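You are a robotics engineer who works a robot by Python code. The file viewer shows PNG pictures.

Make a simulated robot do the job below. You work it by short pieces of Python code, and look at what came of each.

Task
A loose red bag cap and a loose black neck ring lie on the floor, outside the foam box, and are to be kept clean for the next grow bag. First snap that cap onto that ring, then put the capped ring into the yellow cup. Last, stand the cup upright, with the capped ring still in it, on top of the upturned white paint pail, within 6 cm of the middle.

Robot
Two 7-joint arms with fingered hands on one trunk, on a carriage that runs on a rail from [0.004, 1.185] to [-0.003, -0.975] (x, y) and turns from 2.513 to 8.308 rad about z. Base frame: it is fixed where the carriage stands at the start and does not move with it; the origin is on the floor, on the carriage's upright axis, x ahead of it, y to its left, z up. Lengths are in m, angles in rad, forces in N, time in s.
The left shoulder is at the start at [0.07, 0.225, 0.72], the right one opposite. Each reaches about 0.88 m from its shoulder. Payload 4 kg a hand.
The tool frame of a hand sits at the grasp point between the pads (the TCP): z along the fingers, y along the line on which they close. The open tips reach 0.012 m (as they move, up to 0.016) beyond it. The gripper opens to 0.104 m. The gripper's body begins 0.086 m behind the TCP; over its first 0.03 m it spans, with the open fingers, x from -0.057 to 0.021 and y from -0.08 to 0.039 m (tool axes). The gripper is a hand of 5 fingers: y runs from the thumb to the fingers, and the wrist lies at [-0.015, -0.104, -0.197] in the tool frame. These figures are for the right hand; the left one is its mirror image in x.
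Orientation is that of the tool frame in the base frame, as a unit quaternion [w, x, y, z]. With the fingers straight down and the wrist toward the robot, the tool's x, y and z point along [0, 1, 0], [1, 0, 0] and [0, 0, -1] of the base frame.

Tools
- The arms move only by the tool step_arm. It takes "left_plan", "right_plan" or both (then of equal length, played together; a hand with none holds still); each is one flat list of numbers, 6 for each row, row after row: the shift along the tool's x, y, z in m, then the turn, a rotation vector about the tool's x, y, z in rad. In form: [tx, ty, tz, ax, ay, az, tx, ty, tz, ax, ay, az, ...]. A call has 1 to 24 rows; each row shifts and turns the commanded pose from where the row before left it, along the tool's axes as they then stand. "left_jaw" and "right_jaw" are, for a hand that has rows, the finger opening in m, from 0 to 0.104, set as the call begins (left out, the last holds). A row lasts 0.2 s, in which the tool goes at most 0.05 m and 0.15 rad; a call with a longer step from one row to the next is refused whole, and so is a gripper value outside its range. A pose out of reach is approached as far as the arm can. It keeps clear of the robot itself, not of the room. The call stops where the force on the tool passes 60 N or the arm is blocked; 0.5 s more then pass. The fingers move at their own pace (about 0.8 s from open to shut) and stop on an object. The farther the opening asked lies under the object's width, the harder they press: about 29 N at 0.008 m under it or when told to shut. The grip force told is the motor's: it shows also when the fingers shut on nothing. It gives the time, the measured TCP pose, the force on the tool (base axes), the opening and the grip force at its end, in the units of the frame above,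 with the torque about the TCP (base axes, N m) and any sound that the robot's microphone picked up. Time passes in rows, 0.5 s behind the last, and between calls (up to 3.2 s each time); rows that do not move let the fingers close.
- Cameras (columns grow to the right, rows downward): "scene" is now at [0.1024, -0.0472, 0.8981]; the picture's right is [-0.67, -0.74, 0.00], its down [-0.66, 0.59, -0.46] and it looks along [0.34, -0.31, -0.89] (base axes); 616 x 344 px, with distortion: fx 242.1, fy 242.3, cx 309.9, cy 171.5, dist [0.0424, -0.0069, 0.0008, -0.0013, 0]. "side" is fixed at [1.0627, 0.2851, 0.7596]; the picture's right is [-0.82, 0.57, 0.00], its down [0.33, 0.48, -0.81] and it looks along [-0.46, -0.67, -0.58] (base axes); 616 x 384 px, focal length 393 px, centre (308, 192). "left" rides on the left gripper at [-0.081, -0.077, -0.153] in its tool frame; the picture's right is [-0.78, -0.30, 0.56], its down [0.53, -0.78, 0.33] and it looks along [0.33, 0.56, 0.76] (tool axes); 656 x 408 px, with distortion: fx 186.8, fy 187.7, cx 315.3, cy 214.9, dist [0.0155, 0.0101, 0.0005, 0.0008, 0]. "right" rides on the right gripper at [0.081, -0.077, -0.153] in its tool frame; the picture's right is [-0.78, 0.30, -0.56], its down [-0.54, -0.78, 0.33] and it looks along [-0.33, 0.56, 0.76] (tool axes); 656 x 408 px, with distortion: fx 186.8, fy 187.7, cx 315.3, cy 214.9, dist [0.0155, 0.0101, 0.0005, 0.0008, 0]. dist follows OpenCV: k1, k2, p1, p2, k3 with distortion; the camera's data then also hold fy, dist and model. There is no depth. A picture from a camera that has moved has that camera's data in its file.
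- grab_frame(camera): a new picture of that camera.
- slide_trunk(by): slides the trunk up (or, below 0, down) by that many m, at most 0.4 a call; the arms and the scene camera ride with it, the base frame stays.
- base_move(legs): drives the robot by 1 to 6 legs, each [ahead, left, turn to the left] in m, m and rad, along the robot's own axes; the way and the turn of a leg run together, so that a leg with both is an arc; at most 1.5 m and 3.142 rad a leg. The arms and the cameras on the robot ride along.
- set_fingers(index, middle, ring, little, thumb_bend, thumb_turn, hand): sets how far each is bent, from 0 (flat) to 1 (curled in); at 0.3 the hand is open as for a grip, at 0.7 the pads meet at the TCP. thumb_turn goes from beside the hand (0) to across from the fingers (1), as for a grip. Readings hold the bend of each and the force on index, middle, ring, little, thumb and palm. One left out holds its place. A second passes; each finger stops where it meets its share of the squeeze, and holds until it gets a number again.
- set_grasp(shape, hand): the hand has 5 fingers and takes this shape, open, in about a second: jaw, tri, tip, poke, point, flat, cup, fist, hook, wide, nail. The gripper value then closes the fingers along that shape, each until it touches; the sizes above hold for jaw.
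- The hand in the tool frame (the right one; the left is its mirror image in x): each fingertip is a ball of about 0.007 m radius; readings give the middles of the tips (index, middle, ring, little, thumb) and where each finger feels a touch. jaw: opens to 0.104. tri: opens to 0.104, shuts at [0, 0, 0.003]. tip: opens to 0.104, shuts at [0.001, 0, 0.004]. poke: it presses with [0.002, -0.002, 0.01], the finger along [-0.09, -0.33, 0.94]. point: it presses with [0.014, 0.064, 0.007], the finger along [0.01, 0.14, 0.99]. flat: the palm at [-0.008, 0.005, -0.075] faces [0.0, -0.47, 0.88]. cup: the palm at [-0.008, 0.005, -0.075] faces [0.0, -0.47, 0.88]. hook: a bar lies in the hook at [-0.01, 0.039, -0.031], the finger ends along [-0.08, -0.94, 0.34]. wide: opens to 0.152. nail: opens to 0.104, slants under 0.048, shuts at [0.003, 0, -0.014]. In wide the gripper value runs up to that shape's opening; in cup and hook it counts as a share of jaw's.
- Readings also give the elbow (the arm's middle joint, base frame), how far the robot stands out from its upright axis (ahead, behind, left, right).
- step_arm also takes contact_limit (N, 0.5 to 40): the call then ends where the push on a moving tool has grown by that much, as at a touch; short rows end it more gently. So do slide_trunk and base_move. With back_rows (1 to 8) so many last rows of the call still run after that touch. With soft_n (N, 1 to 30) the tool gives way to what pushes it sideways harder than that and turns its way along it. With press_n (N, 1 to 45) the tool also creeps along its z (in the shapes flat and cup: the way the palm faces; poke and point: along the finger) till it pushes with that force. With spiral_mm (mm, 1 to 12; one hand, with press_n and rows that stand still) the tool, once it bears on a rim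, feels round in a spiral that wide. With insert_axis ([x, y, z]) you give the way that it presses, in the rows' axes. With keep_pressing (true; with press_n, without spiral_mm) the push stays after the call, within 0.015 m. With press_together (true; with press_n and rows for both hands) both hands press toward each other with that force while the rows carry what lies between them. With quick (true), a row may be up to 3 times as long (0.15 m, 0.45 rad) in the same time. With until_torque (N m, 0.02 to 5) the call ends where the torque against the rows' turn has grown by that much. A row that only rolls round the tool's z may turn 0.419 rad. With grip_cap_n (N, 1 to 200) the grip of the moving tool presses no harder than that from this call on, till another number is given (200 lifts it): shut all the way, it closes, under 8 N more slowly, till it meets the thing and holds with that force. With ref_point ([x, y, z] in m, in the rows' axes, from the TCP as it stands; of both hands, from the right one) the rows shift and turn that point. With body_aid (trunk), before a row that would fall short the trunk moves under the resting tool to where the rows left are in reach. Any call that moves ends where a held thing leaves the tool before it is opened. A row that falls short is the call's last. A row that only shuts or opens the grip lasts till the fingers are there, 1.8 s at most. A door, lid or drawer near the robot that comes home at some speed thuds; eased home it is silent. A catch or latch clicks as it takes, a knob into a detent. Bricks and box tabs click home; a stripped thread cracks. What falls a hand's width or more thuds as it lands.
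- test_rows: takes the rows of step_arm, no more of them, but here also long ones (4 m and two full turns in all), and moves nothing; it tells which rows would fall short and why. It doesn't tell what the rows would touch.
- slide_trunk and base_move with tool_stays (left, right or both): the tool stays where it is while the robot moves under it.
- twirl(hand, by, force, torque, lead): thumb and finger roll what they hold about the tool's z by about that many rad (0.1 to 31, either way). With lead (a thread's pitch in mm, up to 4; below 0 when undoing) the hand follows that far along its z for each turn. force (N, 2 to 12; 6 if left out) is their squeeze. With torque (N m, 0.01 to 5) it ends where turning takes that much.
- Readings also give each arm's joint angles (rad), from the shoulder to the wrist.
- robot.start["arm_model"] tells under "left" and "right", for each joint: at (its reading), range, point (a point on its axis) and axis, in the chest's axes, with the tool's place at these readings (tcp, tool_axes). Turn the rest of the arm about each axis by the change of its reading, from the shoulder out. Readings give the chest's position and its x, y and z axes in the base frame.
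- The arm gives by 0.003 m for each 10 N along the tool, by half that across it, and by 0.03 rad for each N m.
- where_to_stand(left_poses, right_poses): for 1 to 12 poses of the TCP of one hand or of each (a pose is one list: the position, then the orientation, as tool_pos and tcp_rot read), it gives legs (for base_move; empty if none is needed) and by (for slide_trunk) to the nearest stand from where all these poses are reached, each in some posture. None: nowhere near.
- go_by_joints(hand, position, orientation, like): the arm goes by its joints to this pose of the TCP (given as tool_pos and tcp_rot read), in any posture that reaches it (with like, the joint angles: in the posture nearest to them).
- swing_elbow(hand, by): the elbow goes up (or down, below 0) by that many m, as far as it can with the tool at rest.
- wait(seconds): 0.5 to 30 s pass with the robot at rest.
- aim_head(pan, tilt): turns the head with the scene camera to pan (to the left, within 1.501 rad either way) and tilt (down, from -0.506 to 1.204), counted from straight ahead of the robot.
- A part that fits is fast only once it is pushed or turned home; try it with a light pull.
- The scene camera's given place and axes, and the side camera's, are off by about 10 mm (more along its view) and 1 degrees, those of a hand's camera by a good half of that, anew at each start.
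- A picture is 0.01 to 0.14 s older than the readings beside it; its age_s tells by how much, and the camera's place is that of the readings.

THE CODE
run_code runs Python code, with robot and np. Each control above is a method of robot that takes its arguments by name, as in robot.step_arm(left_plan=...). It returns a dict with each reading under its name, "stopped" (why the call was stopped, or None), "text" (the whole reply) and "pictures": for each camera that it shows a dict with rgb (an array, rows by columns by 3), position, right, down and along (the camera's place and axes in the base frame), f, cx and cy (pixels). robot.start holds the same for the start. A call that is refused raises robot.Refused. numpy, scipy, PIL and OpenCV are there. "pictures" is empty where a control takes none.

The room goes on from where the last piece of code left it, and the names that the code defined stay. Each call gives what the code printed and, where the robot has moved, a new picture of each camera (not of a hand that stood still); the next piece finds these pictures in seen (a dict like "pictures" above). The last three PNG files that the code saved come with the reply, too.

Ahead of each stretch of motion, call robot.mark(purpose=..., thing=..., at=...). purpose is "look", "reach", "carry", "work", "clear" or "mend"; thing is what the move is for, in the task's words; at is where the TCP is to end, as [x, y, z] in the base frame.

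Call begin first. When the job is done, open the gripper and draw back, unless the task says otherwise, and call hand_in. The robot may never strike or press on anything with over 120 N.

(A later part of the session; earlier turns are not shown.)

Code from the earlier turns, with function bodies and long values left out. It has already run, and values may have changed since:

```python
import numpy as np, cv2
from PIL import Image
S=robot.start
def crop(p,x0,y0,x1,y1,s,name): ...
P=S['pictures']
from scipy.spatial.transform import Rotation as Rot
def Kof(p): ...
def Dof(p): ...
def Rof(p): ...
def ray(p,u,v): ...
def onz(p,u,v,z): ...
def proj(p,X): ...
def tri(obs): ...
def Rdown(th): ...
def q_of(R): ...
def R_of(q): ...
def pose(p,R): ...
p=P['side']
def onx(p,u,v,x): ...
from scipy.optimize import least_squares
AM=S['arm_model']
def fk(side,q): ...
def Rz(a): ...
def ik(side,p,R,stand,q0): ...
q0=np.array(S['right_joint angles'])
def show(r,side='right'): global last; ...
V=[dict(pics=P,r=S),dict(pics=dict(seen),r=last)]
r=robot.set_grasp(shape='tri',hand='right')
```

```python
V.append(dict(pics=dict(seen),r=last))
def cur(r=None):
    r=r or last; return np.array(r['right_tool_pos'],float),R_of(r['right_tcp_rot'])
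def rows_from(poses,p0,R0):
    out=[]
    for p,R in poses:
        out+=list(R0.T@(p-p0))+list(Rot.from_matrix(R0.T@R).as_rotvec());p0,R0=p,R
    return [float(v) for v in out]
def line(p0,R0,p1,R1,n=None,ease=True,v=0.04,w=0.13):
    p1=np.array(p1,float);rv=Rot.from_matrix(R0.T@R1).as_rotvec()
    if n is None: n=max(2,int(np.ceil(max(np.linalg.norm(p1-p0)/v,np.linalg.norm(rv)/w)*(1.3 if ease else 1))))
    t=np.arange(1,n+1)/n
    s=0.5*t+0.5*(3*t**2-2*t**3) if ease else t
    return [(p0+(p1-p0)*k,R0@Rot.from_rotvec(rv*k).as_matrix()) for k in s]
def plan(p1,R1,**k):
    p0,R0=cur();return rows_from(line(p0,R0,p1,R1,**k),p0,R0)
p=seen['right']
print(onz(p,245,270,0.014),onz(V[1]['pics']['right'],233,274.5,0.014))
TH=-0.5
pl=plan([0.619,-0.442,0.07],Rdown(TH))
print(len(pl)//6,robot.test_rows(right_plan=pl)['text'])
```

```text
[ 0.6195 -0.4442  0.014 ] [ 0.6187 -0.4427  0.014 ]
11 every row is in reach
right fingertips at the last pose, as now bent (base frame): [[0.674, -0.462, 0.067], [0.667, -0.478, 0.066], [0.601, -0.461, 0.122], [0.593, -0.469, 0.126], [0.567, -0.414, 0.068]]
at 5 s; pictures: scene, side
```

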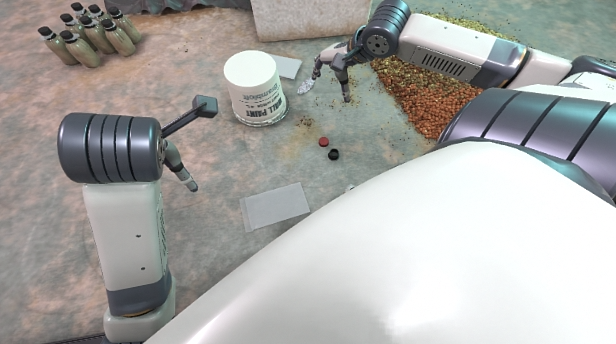

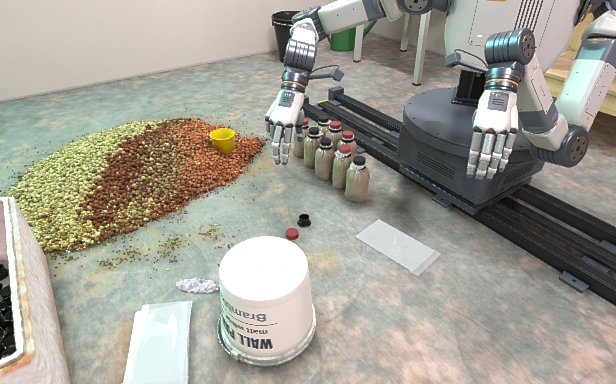

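```python
r=robot.step_arm(right_plan=pl,right_jaw=0.06);show(r)
V.append(dict(pics=r['pictures'],r=r))
crop(r['pictures']['right'],220,170,380,330,6,'a.png')
```

```text
stopped: None
right_tool_pos [0.6199, -0.4432, 0.0693]
right_tcp_rot [-0.002, 0.86, 0.51, -0.001]
right_contact_force [0.3, 0.0, 0.0]
right_ft_torque [0.0, -0.01, -0.02]
right_gripper_width 0.0605
right_grasp_force 0.1
right_finger forces [0.0, 0.0, 0.1, 0.0, 0.0, 0.1]
right_fingertips [[0.0088, 0.037, 0.0041], [-0.0087, 0.037, 0.0044], [-0.0243, -0.0072, -0.0552], [-0.036, -0.0073, -0.0613], [0.0, -0.0379, 0.0031]]
right_elbow [0.28, -0.6182, 0.2986]
right_joint angles [-0.042, 0.496, -0.126, 1.635, -0.136, -1.337, 1.328]
[-0.0017, -0.341, 0.599] [-0.0018, -0.341, 0.5993]
>> right joints allow a turn about the tool's z of: [2.618, -1.396]
Traceback (most recent call last):
  File "code8", line 4, in <module>
    crop(r['pictures']['right'],220,170,380,330,6,'a.png')
         ~~~~~~~~~~~~~^^^^^^^^^
KeyError: 'right'
at 8 s; pictures: scene, right, side
```

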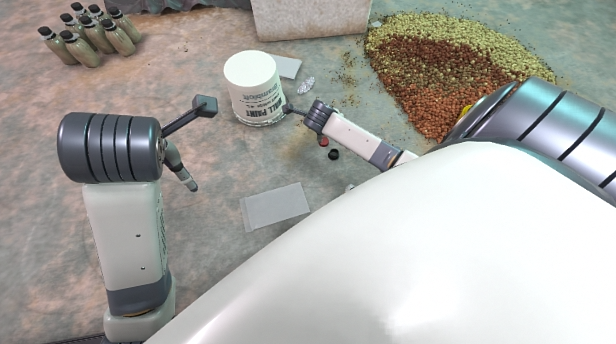

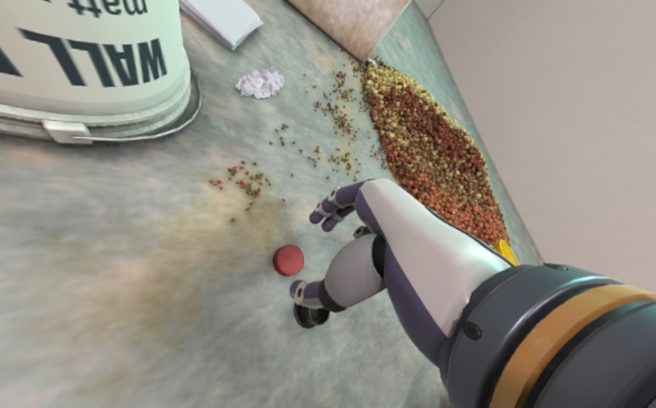

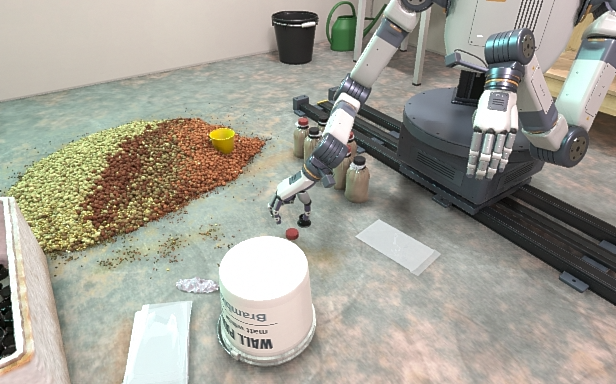

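```python
V[-1]['pics']=dict(seen)
def ortho(p,x0=0.3,x1=0.95,y0=-0.8,y1=-0.1,res=0.001,z=0):
    xs=np.arange(x0,x1,res);ys=np.arange(y0,y1,res);X,Y=np.meshgrid(xs,ys)
    W=np.c_[X.ravel(),Y.ravel(),np.full(X.size,z)]
    Yc=(W-p['position'])@Rof(p);x=Yc[:,0]/Yc[:,2];y=Yc[:,1]/Yc[:,2];d=Dof(p);r2=x*x+y*y;k=1+d[0]*r2+d[1]*r2*r2
    u=(x*k+2*d[2]*x*y+d[3]*(r2+2*x*x))*p['f']+p['cx'];v=(y*k+d[2]*(r2+2*y*y)+2*d[3]*x*y)*p.get('fy',p['f'])+p['cy']
    u[Yc[:,2]<0.02]=-1
    return cv2.remap(p['rgb'],u.reshape(X.shape).astype('f4'),v.reshape(X.shape).astype('f4'),cv2.INTER_CUBIC),u.reshape(X.shape),v.reshape(X.shape)
O=[ortho(v['pics']['right']) for v in V]
Image.fromarray(np.vstack([np.hstack([O[0][0],O[1][0]]),np.hstack([O[2][0],O[3][0]])])).save('a.png')
crop(seen['right'],250,190,370,340,7,'b.png')
for v in V:
    p=v['pics']['right'];t,R=cur(v['r']);print(R.T@(p['position']-t),(R.T@Rof(p)).T.ravel())
```

```text
[ 0.0814 -0.0743 -0.1542] [-0.7768  0.2959 -0.5559 -0.5343 -0.7769  0.333  -0.3333  0.5557  0.7616]
[ 0.0819 -0.0751 -0.1538] [-0.7769  0.2959 -0.5557 -0.5334 -0.7783  0.3313 -0.3345  0.5538  0.7625]
[ 0.0797 -0.0754 -0.1531] [-0.7757  0.294  -0.5584 -0.5341 -0.7772  0.3328 -0.3361  0.5564  0.7599]
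[ 0.0804 -0.0762 -0.1533] [-0.7761  0.2944 -0.5576 -0.5348 -0.7757  0.3349 -0.334   0.5582  0.7595]
at 8 s; pictures: a.png, b.png
```

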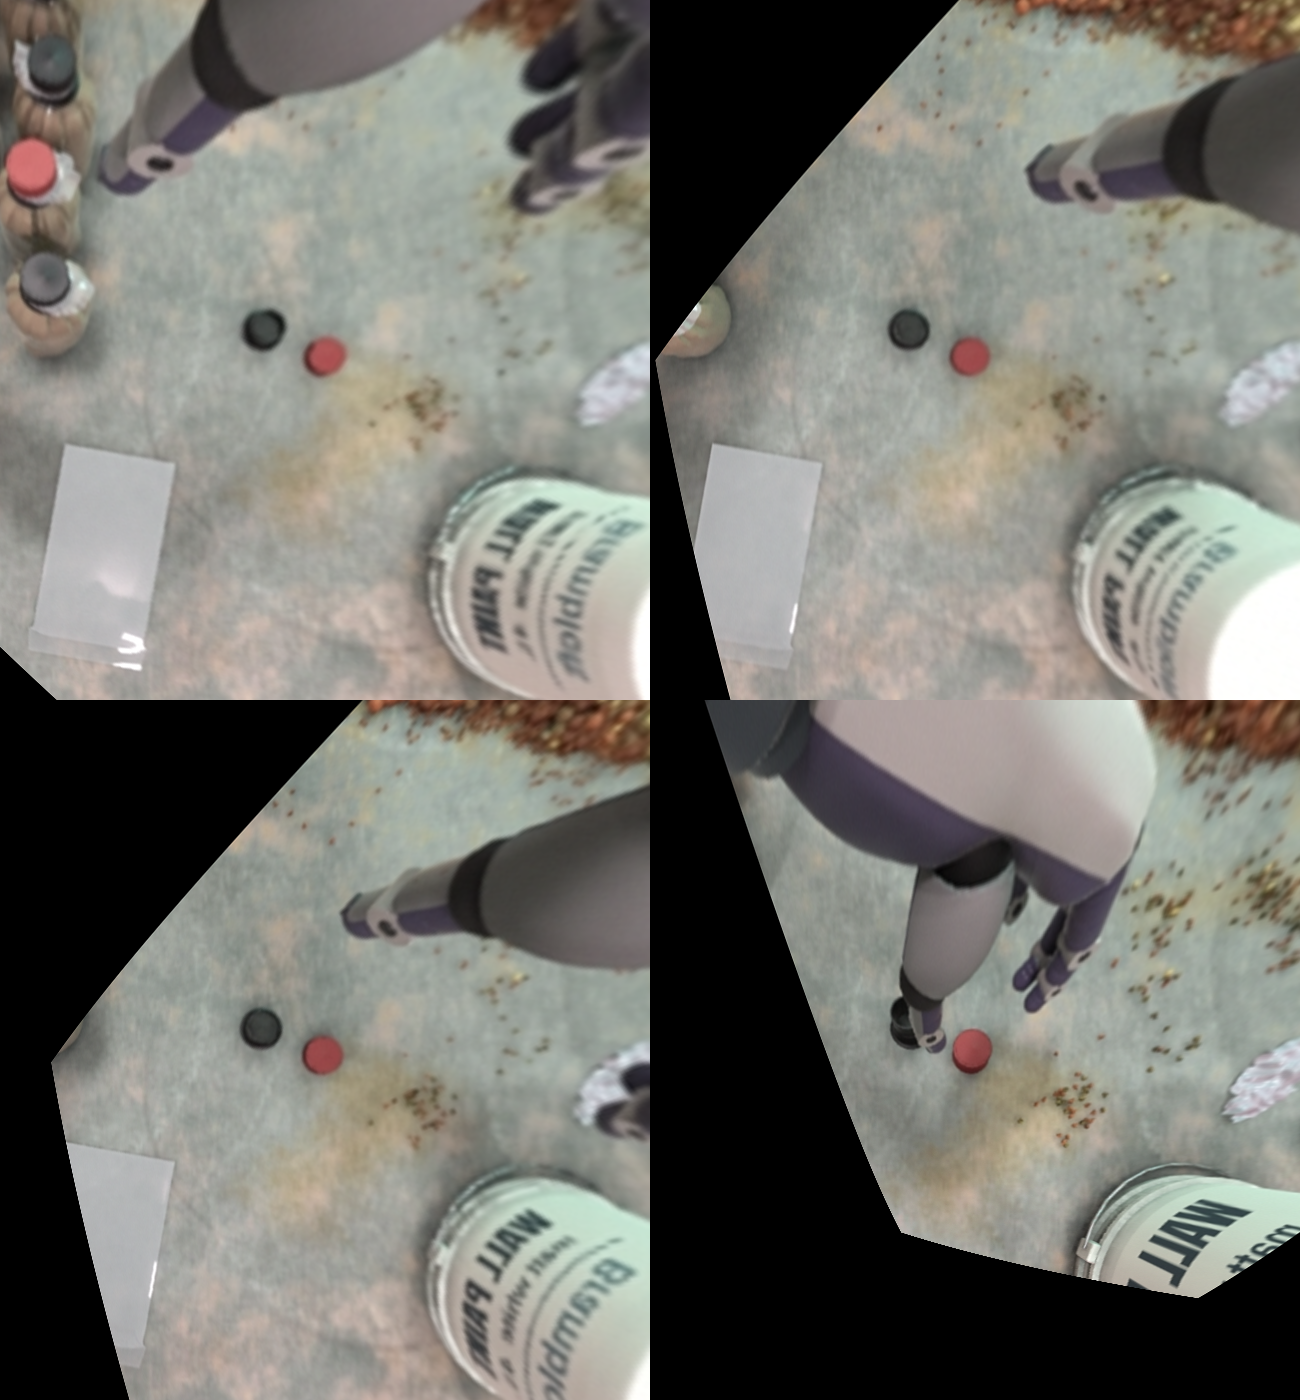

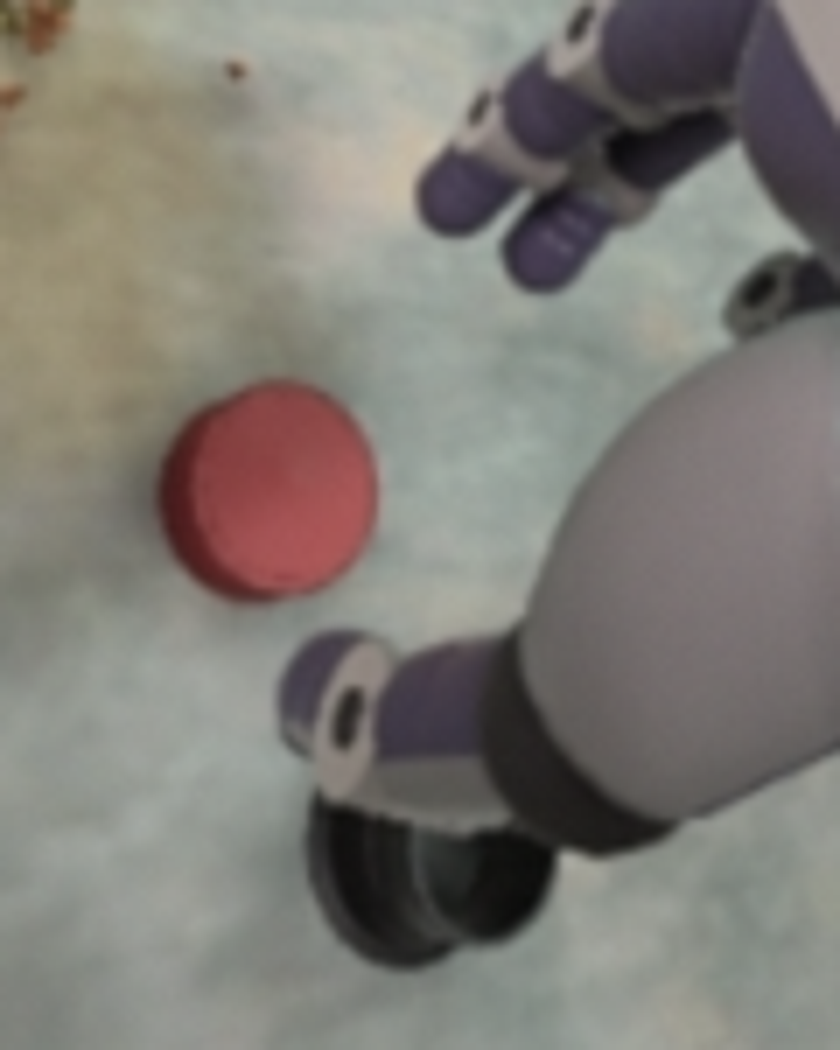

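```python
from scipy.ndimage import gaussian_filter, map_coordinates
def prep(im):
    f=np.log(im.astype(float)+10);g=f.mean(2);c=f[...,0]-f[...,1]
    hp=lambda a:gaussian_filter(a,2.2)-gaussian_filter(a,14)
    return np.dstack([hp(g),1.5*hp(c)]).astype('f4')
def matches(Oa,Ob,half=22,sr=12,step=22,thr=0.8):
    A=prep(Oa[0]);B=prep(Ob[0]);out=[]
    for y in range(half+sr,A.shape[0]-half-sr,step):
        for x in range(half+sr,A.shape[1]-half-sr,step):
            pa=Oa[0][y-half-8:y+half+9,x-half-8:x+half+9].astype(int);pb=Ob[0][y-half-sr:y+half+sr+1,x-half-sr:x+half+sr+1].astype(int)
            if np.percentile(pa.mean(2),3)<85 or np.percentile(pb.mean(2),3)<85: continue
            wx=0.3+x*.001;wy=-0.8+y*.001
            if wx>0.68 and wy>-0.38: continue
            if wx<0.43 and wy<-0.4: continue
            if wy<-0.7: continue
            m=cv2.matchTemplate(B[y-half-sr:y+half+sr+1,x-half-sr:x+half+sr+1],A[y-half:y+half+1,x-half:x+half+1],cv2.TM_CCOEFF_NORMED)
            j,i=np.unravel_index(m.argmax(),m.shape)
            if m.max()<thr or min(i,j)<1 or max(i,j)>2*sr-1: continue
            H=np.array([[m[j,i+1]+m[j,i-1]-2*m[j,i],(m[j+1,i+1]+m[j-1,i-1]-m[j+1,i-1]-m[j-1,i+1])/4],[0,m[j+1,i]+m[j-1,i]-2*m[j,i]]]);H[1,0]=H[0,1]
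            if np.linalg.eigvalsh(-H).min()<0.008: continue
            d=-np.linalg.solve(H,[(m[j,i+1]-m[j,i-1])/2,(m[j+1,i]-m[j-1,i])/2])
            xb=x+i-sr+d[0];yb=y+j-sr+d[1]
            out.append([Oa[1][y,x],Oa[2][y,x],map_coordinates(Ob[1],[[yb],[xb]],order=1)[0],map_coordinates(Ob[2],[[yb],[xb]],order=1)[0]])
    return np.array(out)
M={}
for a in range(4):
    for b in range(a+1,4):
        M[a,b]=matches(O[a],O[b]);print(a,b,len(M[a,b]))
pr=P['right']
def norm_pts(uv): 
    n=cv2.undistortPointsIter(np.array(uv,float).reshape(-1,1,2),Kof(pr),Dof(pr),None,None,(3,100,1e-10))[:,0];return np.c_[n,np.ones(len(n))]
def corr(p,m,e=np.zeros(6)):
    q=dict(p);R=Rof(p);q['position']=np.array(p['position'])+R@m[:3]+e[:3];R2=Rot.from_rotvec(e[3:]).as_matrix()@R@Rot.from_rotvec(m[3:6]).as_matrix()
    q['right'],q['down'],q['along']=R2.T;return q
def hit(p,n,z=0):
    d=n@Rof(p).T;return p['position']+d*((z-p['position'][2])/d[:,2])[:,None]
# nominal camera in tool frame
Rc0=Rof(dict(right=[-0.7766,0.2954,-0.5564],down=[-0.5340,-0.7774,0.3325],along=[-0.3343,0.5553,0.7615]))
camT=dict(pr);camT['position']=np.array([0.081,-0.077,-0.153]);camT['right'],camT['down'],camT['along']=Rc0.T
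tips=np.array(V[3]['r']['right_fingertips'])
print(proj(camT,tips[[0,1,4]]),(np.array([[455,197],[541,252],[322,690]])/7-.5+[250,190]))
def solve(M,nv,usetips=True):
    N={k:(norm_pts(m[:,:2]),norm_pts(m[:,2:])) for k,m in M.items() if len(m)}
    def f(x):
        m=x[:6];cs=[corr(V[i]['pics']['right'],m,x[6+6*i:12+6*i]) for i in range(nv)]
        res=[((hit(cs[a],na)-hit(cs[b],nb))[:,:2]/0.001).ravel() for (a,b),(na,nb) in N.items()]
        res.append(m/np.array([.004]*3+[.008]*3));res.append((x[6:].reshape(-1,6)/np.array([.001]*3+[.002]*3)).ravel())
        if usetips: res.append(((proj(corr(camT,m),tips[[0,1]])-(np.array([[455,197],[541,252]])/7-.5+[250,190]))/1.0).ravel())
        return np.concatenate(res)
    s=least_squares(f,np.zeros(6+6*nv),loss='soft_l1',x_scale=0.001);J=s.jac
    print('mount',s.x[:6],'sd',np.sqrt(np.diag(np.linalg.inv(J.T@J)))[:6],'med',np.median(abs(s.fun)));return s.x
xa=solve(M,4,False);xb=solve(M,4,True);print(xb[6:].reshape(-1,6))
for x in (xa,xb): print(proj(corr(camT,x[:6]),tips[[0,1,4]]))
```

```text
0 1 282
0 2 232
0 3 87
1 2 235
1 3 90
2 3 66
[[317.4114 216.8619]
 [329.1207 225.1261]
 [301.47   287.6227]] [[314.5    217.6429]
 [326.7857 225.5   ]
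 [295.5    288.0714]]
mount [ 0.002  -0.0002  0.0014 -0.0111 -0.002  -0.0012] sd [0.0016 0.0015 0.0021 0.0037 0.0027 0.005 ] med 0.2087792122139609
mount [ 0.003  -0.0019  0.0011 -0.0095 -0.0021 -0.0031] sd [0.001  0.0011 0.0018 0.0038 0.0028 0.0052] med 0.21164739587674342
[[ 0.0008 -0.0001  0.0001 -0.0014  0.0007 -0.0004]
 [ 0.0005 -0.0003 -0.0008  0.0007 -0.0007  0.0007]
 [-0.0007 -0.0005 -0.0001  0.002   0.0035  0.0006]
 [-0.0005  0.0014  0.0002 -0.0006  0.0016 -0.0014]]
[[315.946  214.9429]
 [327.7697 223.2662]
 [299.4176 285.9881]]
[[315.0574 216.8378]
 [326.8758 225.127 ]
 [298.1991 288.1533]]
at 8 s; pictures: none, as the robot has not moved
```

```python
X=xb;MNT=X[:6]
C=[corr(V[i]['pics']['right'],MNT,X[6+6*i:12+6*i]) for i in range(4)]
def circ(c,r,z,n=90,R=np.eye(3)):
    a=np.linspace(0,2*np.pi,n,endpoint=False);return np.array([c[0],c[1],c[2] if len(c)>2 else 0])+np.c_[r*np.cos(a),r*np.sin(a),np.full(n,z)]@R.T
def radial_edges(g,c,r0,r1,n=48,sign=-1,angs=None):
    out=[]
    for a in (np.linspace(0,2*np.pi,n,endpoint=False) if angs is None else angs):
        rr=np.arange(r0,r1,0.05);v=map_coordinates(g,[c[1]+rr*np.sin(a),c[0]+rr*np.cos(a)],order=3);d=gaussian_filter(np.gradient(v),8)*sign
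        k=d.argmax();out.append([c[0]+rr[k]*np.cos(a),c[1]+rr[k]*np.sin(a)])
    return np.array(out)
def sd_poly(poly,pts):
    h=cv2.convexHull(poly.astype('f4'))[:,0];idx=cv2.convexHull(poly.astype('f4'),returnPoints=False)[:,0];h=poly[idx]
    e=np.roll(h,-1,0)-h;nrm=np.c_[e[:,1],-e[:,0]];nrm/=np.linalg.norm(nrm,axis=1)[:,None]
    if np.mean(((h.mean(0)-h)*nrm).sum(1))>0: nrm=-nrm
    return ((pts[:,None]-h[None])*nrm[None]).sum(2).max(1)
def sil(p,c,prof,pts,R=np.eye(3)):
    cs=[proj(p,circ(c,r,z,R=R)) for r,z in prof]
    return np.min([sd_poly(np.vstack([cs[i],cs[i+1]]),pts) for i in range(len(cs)-1)],0)
EC=[];ER=[]
for i,p in enumerate(C):
    g=p['rgb'][...,1].astype(float);c=proj(p,[0.62,-0.443,0.007])[0];rad=np.linalg.norm(proj(p,circ([0.62,-0.443],0.018,0.007))-c,axis=1).mean()
    EC.append(radial_edges(g,c,rad*.6,rad*1.5,sign=1))
    c=proj(p,[0.558,-0.470,0.012])[0];rad=np.linalg.norm(proj(p,circ([0.558,-0.470],0.02,0.012))-c,axis=1).mean()
    ER.append(radial_edges(g,c,rad*.6,rad*1.45,sign=1,angs=None if i<3 else np.radians(np.arange(0,185,6))))
def f(x): return np.concatenate([sil(p,x[:2],[(x[2],0),(x[2],x[3])],e) for p,e in zip(C,EC)])
s=least_squares(f,[0.62,-0.443,0.018,0.014],loss='soft_l1',f_scale=.3,x_scale=.001,diff_step=1e-4);print('cap',s.x,np.std(s.fun));CAP=s.x
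def rprof(x): return [(x[2],0),(x[2],x[5]),(x[3],x[6]),(x[3],x[4])]
def f(x): return np.r_[np.concatenate([sil(p,x[:2],rprof(x),e) for p,e in zip(C,ER)]),(x[5]-.004)/.003,(x[6]-.014)/.003]
s=least_squares(f,[0.558,-0.470,0.02,0.015,0.03,0.004,0.014],loss='soft_l1',f_scale=.3,x_scale=.001,diff_step=1e-4);print('ring',s.x,np.std(s.fun));RING=s.x
def overlay(p,curves,c,half,s,pts=None):
    x0,y0=int(c[0])-half,int(c[1])-half
    im=cv2.resize(np.ascontiguousarray(p['rgb'][y0:y0+2*half,x0:x0+2*half]),None,fx=s,fy=s,interpolation=cv2.INTER_CUBIC)
    im=(255*(im/255.)**0.7).astype('u1')
    for cu in curves:
        for u in (proj(p,cu)-[x0,y0]+.5)*s: cv2.circle(im,(int(u[0]),int(u[1])),1,(0,255,255),-1)
    if pts is not None:
        for u in (pts-[x0,y0]+.5)*s: cv2.circle(im,(int(u[0]),int(u[1])),2,(255,255,0),-1)
    return im
cv=[circ(CAP[:2],CAP[2],0,40),circ(CAP[:2],CAP[2],CAP[3],40)]+[circ(RING[:2],r_,z,40) for r_,z in [rprof(RING)[0],rprof(RING)[3]]]
ims=[overlay(p,cv,proj(p,[0.588,-0.456,0.01])[0],h,600//(2*h),np.vstack([a,b])) for p,a,b,h in zip(C,EC,ER,(25,25,30,50))]
Image.fromarray(np.vstack([np.hstack(ims[:2]),np.hstack(ims[2:])])).save('a.png')
t,R=cur();pT=corr(seen['right'],MNT)
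print('tcp',t,'cap centre by last view alone',onz(pT,*proj(C[3],[CAP[0],CAP[1],CAP[3]])[0],CAP[3]))
```

```text
cap [ 0.6189 -0.4476  0.019   0.0115] 0.15638242250309195
ring [ 0.5589 -0.4741  0.0206  0.0152  0.0239  0.0031  0.014 ] 0.27064182988638963
tcp [ 0.6199 -0.4432  0.0693] cap centre by last view alone [ 0.6199 -0.4488  0.0115]
at 8 s; pictures: a.png
```

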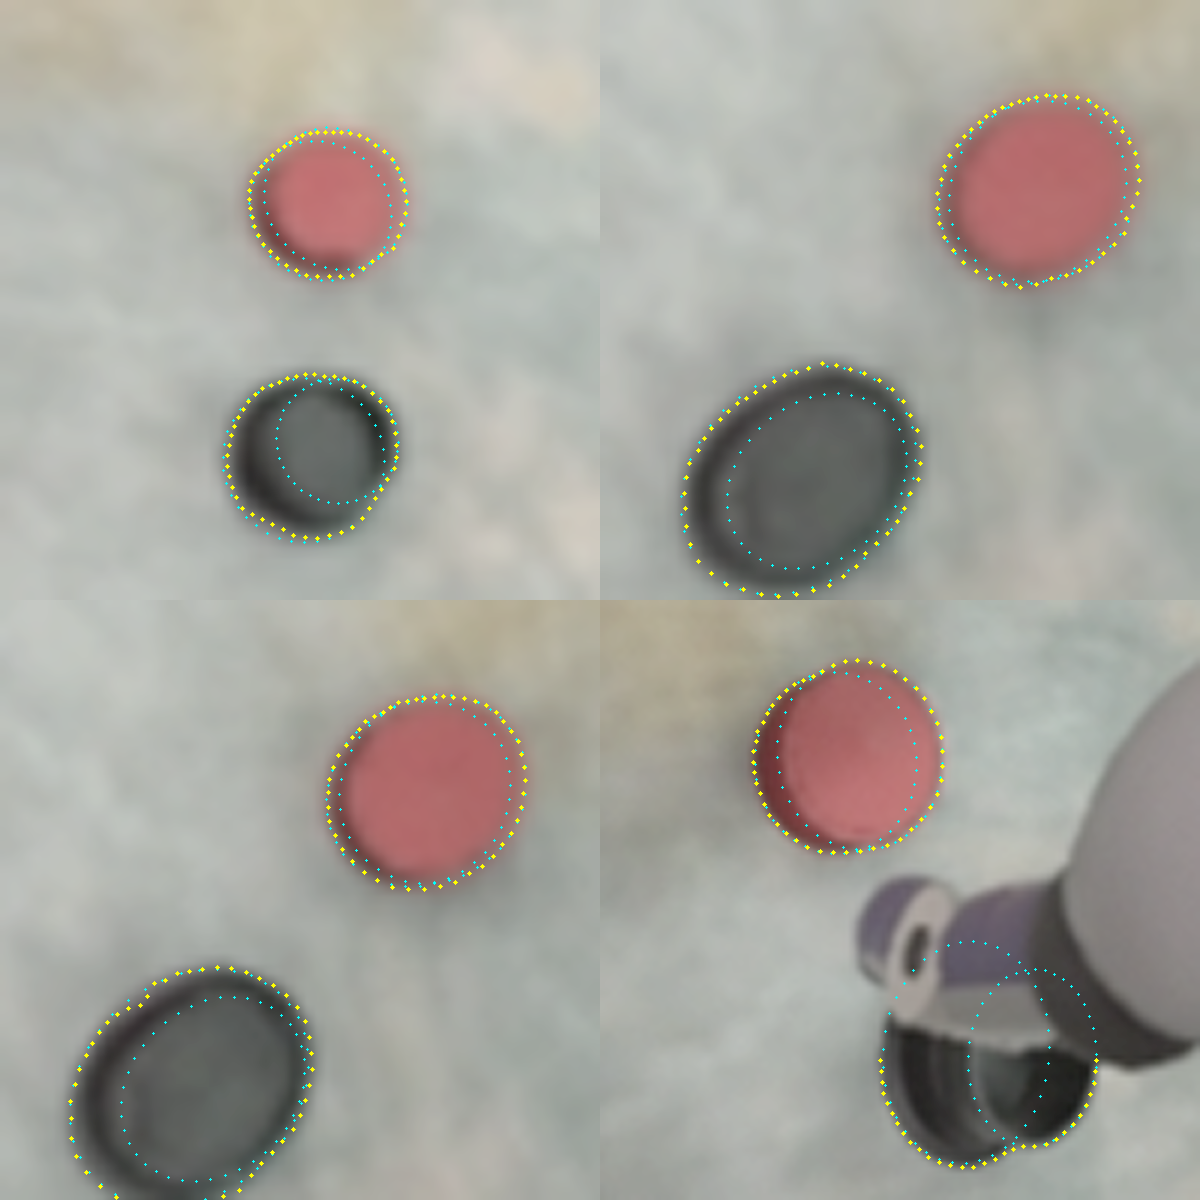

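```python
cT=corr(camT,MNT)
def tool_from_cam(c):
    R=Rof(c)@Rof(cT).T;return c['position']-R@cT['position'],R
tt,Rt=tool_from_cam(C[3]);print(tt,Rot.from_matrix(Rdown(TH).T@Rt).as_rotvec())
pl=rows_from(line(tt,Rdown(TH),[CAP[0],CAP[1],0.022],Rdown(TH),n=4),tt,Rdown(TH))
r=robot.step_arm(right_plan=pl,right_jaw=0.054);show(r)
```

```text
[ 0.6199 -0.4431  0.0701] [ 0.0023 -0.0013  0.0006]
stopped: None
right_tool_pos [0.6171, -0.4476, 0.0214]
right_tcp_rot [-0.001, 0.86, 0.511, 0.0]
right_contact_force [0.2, 0.6, 1.0]
right_ft_torque [0.0, 0.0, -0.01]
right_gripper_width 0.0533
right_grasp_force 0.0
right_finger forces [0.0, 0.1, 0.0, 0.1, 0.1, 0.0]
right_fingertips [[0.0083, 0.0343, 0.0034], [-0.0094, 0.034, 0.0041], [-0.0243, -0.0072, -0.0552], [-0.037, -0.0079, -0.0623], [-0.0005, -0.035, 0.0033]]
right_elbow [0.2747, -0.6039, 0.2926]
right_joint angles [-0.031, 0.456, -0.147, 1.48, -0.188, -1.201, 1.368]
[-0.0017, -0.341, 0.599] [-0.0018, -0.341, 0.5993]
>> right joints allow a turn about the tool's z of: [2.269, -1.222]
at 9 s; pictures: scene, right, side
```

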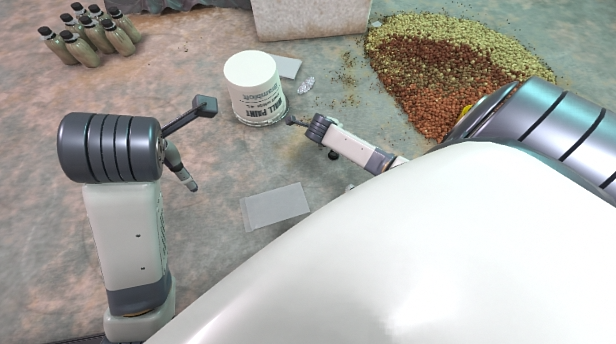

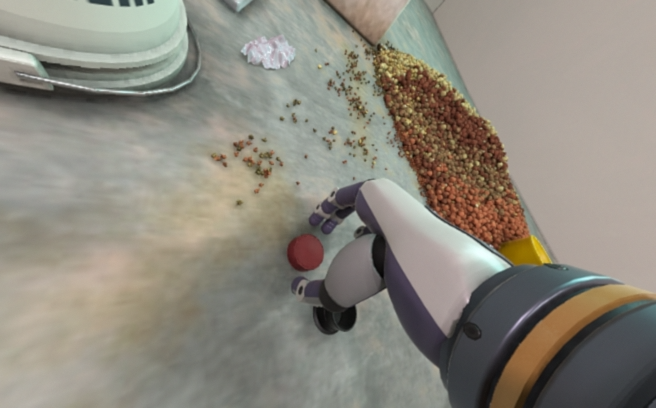

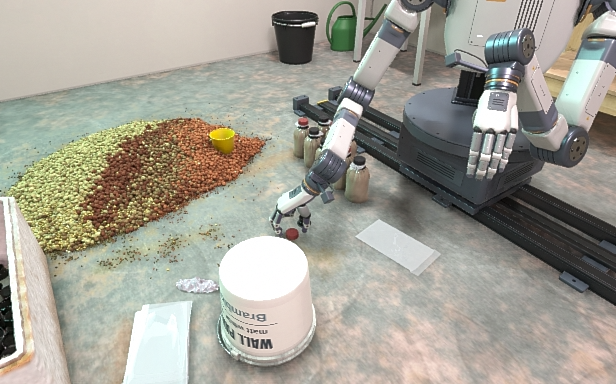

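```python
def addview():
    global X,MNT,C,cT
    V.append(dict(pics=dict(seen),r=last));O.append(ortho(seen['right']));b=len(V)-1
    for a in range(b):
        M[a,b]=matches(O[a],O[b]);print(len(M[a,b]),end=' ')
    X=solve(M,len(V));MNT=X[:6];cT=corr(camT,MNT)
    C=[corr(V[i]['pics']['right'],MNT,X[6+6*i:12+6*i]) for i in range(len(V))]
addview()
p=C[4];g=p['rgb'][...,1].astype(float);c=proj(p,[CAP[0],CAP[1],0.006])[0]
EC.append(radial_edges(g,c,14,22,sign=1))
def f(x): return np.concatenate([sil(p,x[:2],[(x[2],0),(x[2],x[3])],e) for p,e in zip(C,EC)])
s=least_squares(f,CAP,loss='soft_l1',f_scale=.3,x_scale=.001,diff_step=1e-4);print('cap',s.x,np.std(s.fun));CAP=s.x
tt,Rt=tool_from_cam(C[4]);print(tt,Rot.from_matrix(Rdown(TH).T@Rt).as_rotvec(),'cap in tool',Rt.T@(np.r_[CAP[:2],0]-tt))
cv=[circ(CAP[:2],CAP[2],0,40),circ(CAP[:2],CAP[2],CAP[3],40)]+[circ(RING[:2],r_,z,40) for r_,z in [rprof(RING)[0],rprof(RING)[3]]]+[np.array(last['right_fingertips'])@Rt.T+tt]
Image.fromarray(overlay(p,cv,[320,275],70,7)).save('a.png')
crop(seen['right'],300,285,370,345,14,'b.png')
```

```text
65 65 49 84 mount [ 0.0029 -0.0014  0.0015 -0.0091 -0.0015 -0.0022] sd [0.0008 0.0011 0.0014 0.0036 0.0024 0.0049] med 0.24454836106874156
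cap [ 0.6187 -0.448   0.0188  0.0123] 0.175707712599148
[ 0.6185 -0.4475  0.0218] [ 0.0018 -0.0017 -0.0023] cap in tool [-0.0003  0.0003  0.0218]
at 9 s; pictures: a.png, b.png
```

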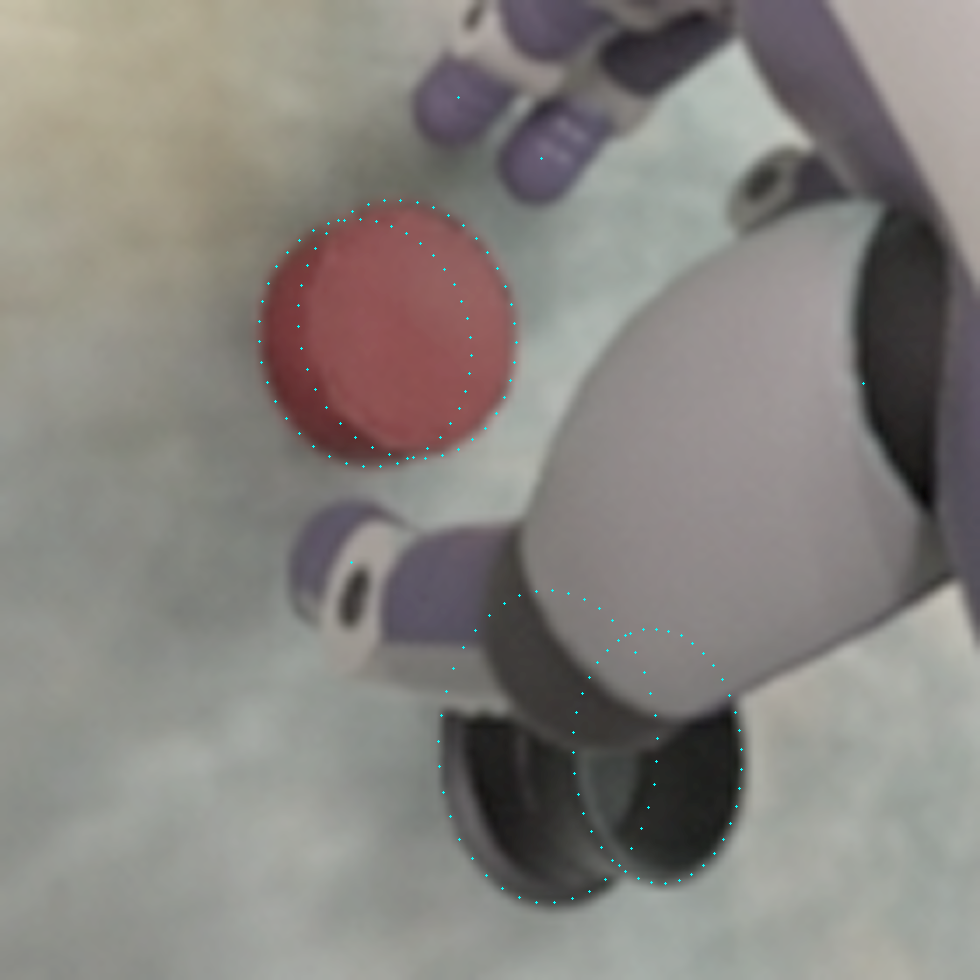

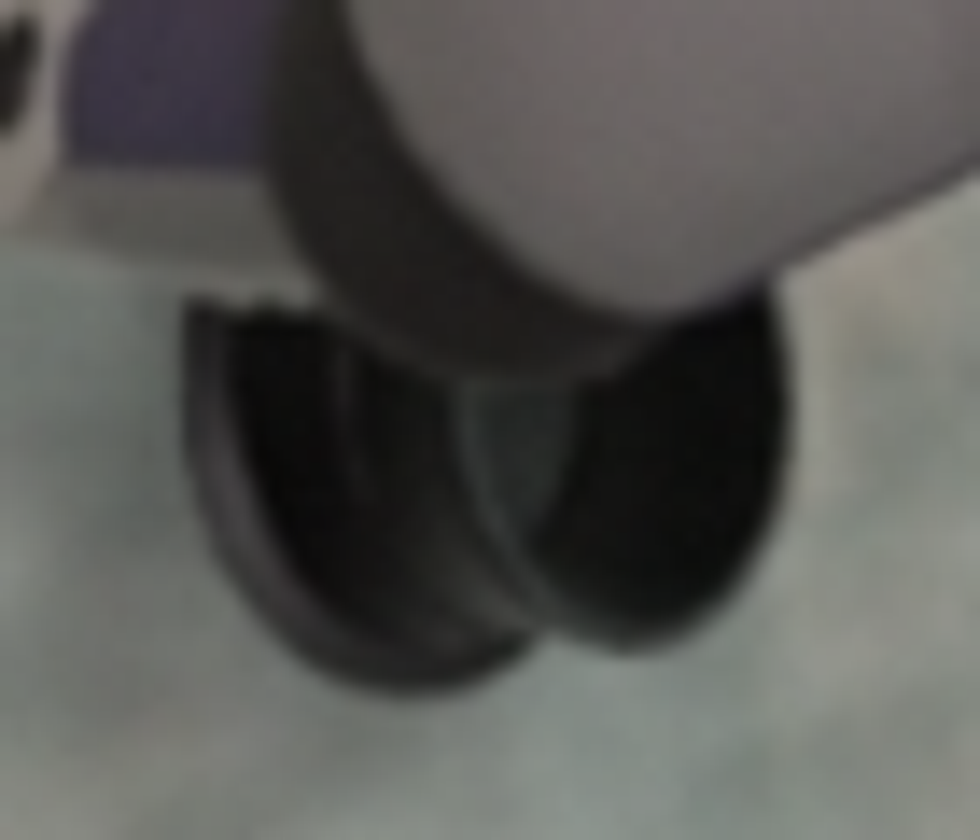

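```python
robot.mark(purpose='reach',thing='red bag cap',at=[0.6187,-0.448,0.012])
r=robot.step_arm(right_plan=[0,0,0.004,0,0,0, 0,0,0.004,0,0,0, 0,0,0.002,0,0,0],contact_limit=3.0);show(r)
if r['stopped'] is None and abs(r['right_contact_force'][2])<3:
    r=robot.step_arm(right_plan=[0]*6,right_jaw=0.028,grip_cap_n=20);show(r)
```

```text
stopped: None
right_tool_pos [0.6186, -0.4471, 0.011]
right_tcp_rot [0.0, 0.86, 0.511, 0.0]
right_contact_force [-0.6, -0.6, 1.4]
right_ft_torque [-0.02, -0.06, -0.02]
right_gripper_width 0.0529
right_grasp_force 0.0
right_finger forces [1.8, 0.4, 0.0, 0.1, 0.1, 0.0]
right_fingertips [[0.0081, 0.034, 0.0045], [-0.0094, 0.034, 0.0041], [-0.0243, -0.0072, -0.0552], [-0.037, -0.0079, -0.0623], [-0.0005, -0.035, 0.0033]]
right_elbow [0.2763, -0.6022, 0.2934]
right_joint angles [-0.021, 0.456, -0.168, 1.445, -0.194, -1.178, 1.391]
[-0.0017, -0.341, 0.599] [-0.0014, -0.34, 0.5988]
>> right joints allow a turn about the tool's z of: [2.094, -1.222]
stopped: None
right_tool_pos [0.6185, -0.4469, 0.0107]
right_tcp_rot [-0.001, 0.86, 0.511, 0.001]
right_contact_force [0.4, -1.3, 2.5]
right_ft_torque [0.04, 0.03, 0.03]
right_gripper_width 0.0316
right_grasp_force 17.0
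right_finger forces [7.7, 6.1, 0.1, 0.0, 15.1, 0.0]
right_fingertips [[0.0092, 0.023, 0.0038], [-0.0088, 0.023, 0.0028], [-0.0248, -0.0065, -0.0599], [-0.0365, -0.0081, -0.0668], [0.0, -0.0214, 0.0022]]
right_elbow [0.2763, -0.6022, 0.2934]
right_joint angles [-0.021, 0.456, -0.168, 1.443, -0.194, -1.176, 1.391]
[-0.0017, -0.341, 0.599] [-0.0014, -0.3401, 0.5987]
>> right joints allow a turn about the tool's z of: [2.094, -1.222]
at 11 s; pictures: scene, right, side
```

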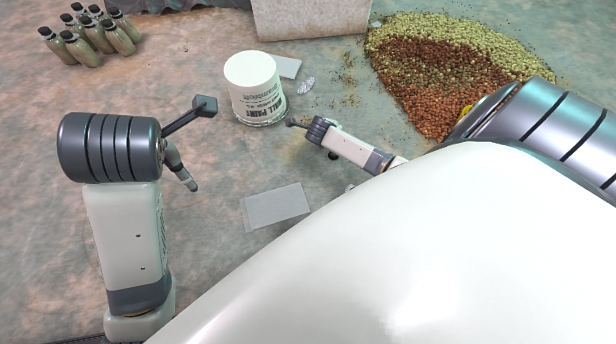

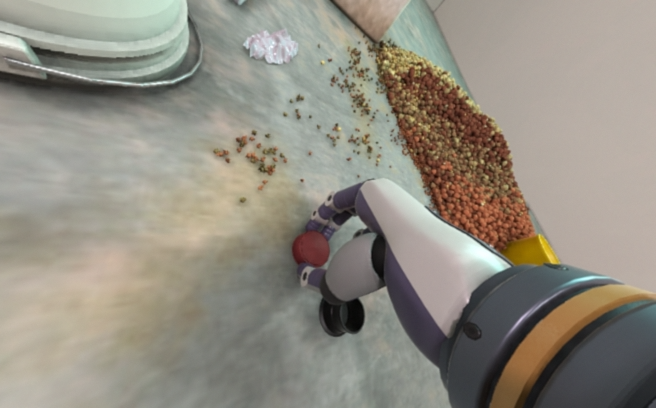

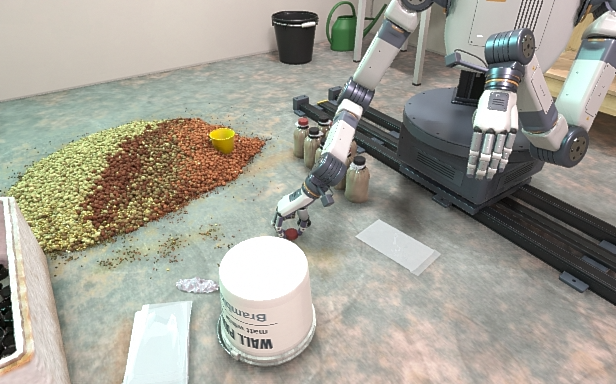

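```python
addview()
Vgrip=len(V)-1
tt,Rt=tool_from_cam(C[-1]);print(tt)
def bez(pts,n):
    from math import comb
    pts=np.array(pts,float);k=len(pts)-1;t=np.arange(1,n+1)/n;t=0.5*t+0.5*(3*t**2-2*t**3)
    return sum(comb(k,i)*((1-t)**(k-i)*t**i)[:,None]*pts[i] for i in range(k+1))
goal=np.array([RING[0],RING[1],0.048])-Rdown(TH)@np.array([0.0,0.0005,0])
path=bez([tt,tt+[0,0,0.05],goal+[0.015,0.007,0.015],goal],8);print(path)
robot.mark(purpose='carry',thing='red bag cap',at=[float(goal[0]),float(goal[1]),0.027])
r=robot.step_arm(right_plan=rows_from([(q,Rdown(TH)) for q in path],tt,Rdown(TH)));show(r)
```

```text
65 65 49 85 110 mount [ 0.0031 -0.0008  0.0018 -0.0083 -0.0015 -0.0021] sd [0.0008 0.0012 0.0013 0.0036 0.0024 0.0049] med 0.25123016592942804
[ 0.6197 -0.4468  0.0125]
[[ 0.6188 -0.4472  0.0241]
 [ 0.6147 -0.449   0.0371]
 [ 0.6063 -0.4526  0.048 ]
 [ 0.5947 -0.4577  0.0546]
 [ 0.582  -0.4633  0.0566]
 [ 0.5708 -0.4683  0.0549]
 [ 0.5628 -0.4718  0.0514]
 [ 0.5584 -0.4739  0.048 ]]
stopped: None
right_tool_pos [0.5564, -0.4736, 0.0465]
right_tcp_rot [-0.001, 0.86, 0.511, 0.0]
right_contact_force [-0.3, -0.6, -0.1]
right_ft_torque [-0.01, 0.02, 0.02]
right_gripper_width 0.0316
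right_grasp_force 8.5
right_finger forces [3.6, 4.3, 0.0, 0.1, 7.8, 0.1]
right_fingertips [[0.0092, 0.023, 0.0038], [-0.0089, 0.0216, 0.0038], [-0.0251, -0.0037, -0.0661], [-0.0367, -0.0054, -0.0702], [0.0001, -0.0224, 0.0025]]
right_elbow [0.228, -0.6518, 0.3001]
right_joint angles [-0.255, 0.501, -0.103, 1.759, -0.187, -1.286, 1.415]
[-0.0017, -0.341, 0.599] [-0.0013, -0.3401, 0.5989]
>> right joints allow a turn about the tool's z of: [3.142, -1.396]
at 13 s; pictures: scene, right, side
```

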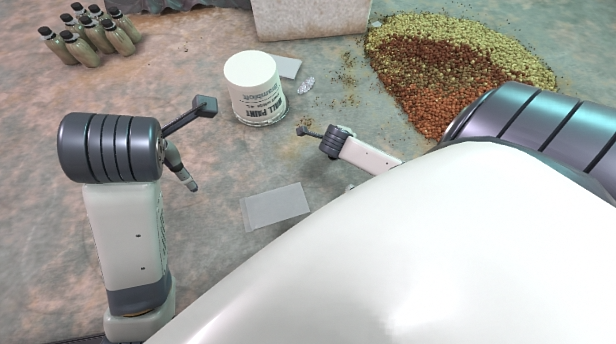

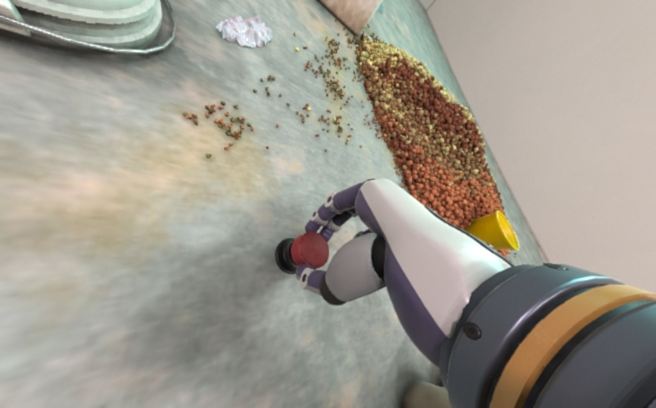

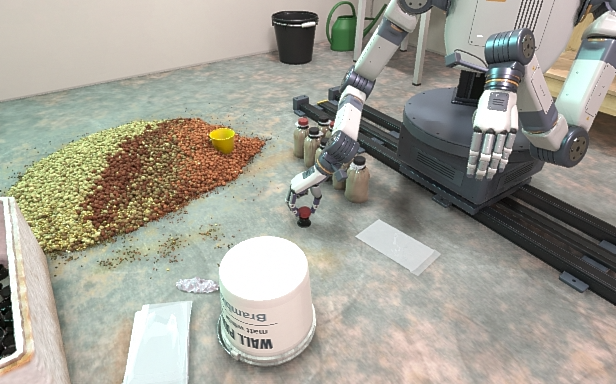

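```python
addview()
def bright(p,x0,y0,x1,y1,s,gam=0.6):
    im=cv2.resize(np.ascontiguousarray(p['rgb'][y0:y1,x0:x1]),None,fx=s,fy=s,interpolation=cv2.INTER_CUBIC);return (255*(im/255.)**gam).astype('u1')
Image.fromarray(np.hstack([bright(C[5],265,215,345,295,8),bright(C[6],265,215,345,295,8)])).save('a.png')
tt,Rt=tool_from_cam(C[-1]);print(tt,Rot.from_matrix(Rdown(TH).T@Rt).as_rotvec())
Image.fromarray(bright(seen['side'],280,190,330,240,16,0.8)).save('b.png')
Image.fromarray(np.hstack([bright(C[4],305,290,375,345,9,.5),bright(C[5],305,290,375,345,9,.5)])).save('c.png')
```

```text
103 97 75 99 103 104 mount [ 0.003  -0.0008  0.0019 -0.0086 -0.0014 -0.0035] sd [0.0008 0.0012 0.0014 0.0038 0.0024 0.0052] med 0.2599473301070354
[ 0.5572 -0.4743  0.0482] [ 0.0019 -0.0015 -0.0004]
at 13 s; pictures: a.png, b.png, c.png
```

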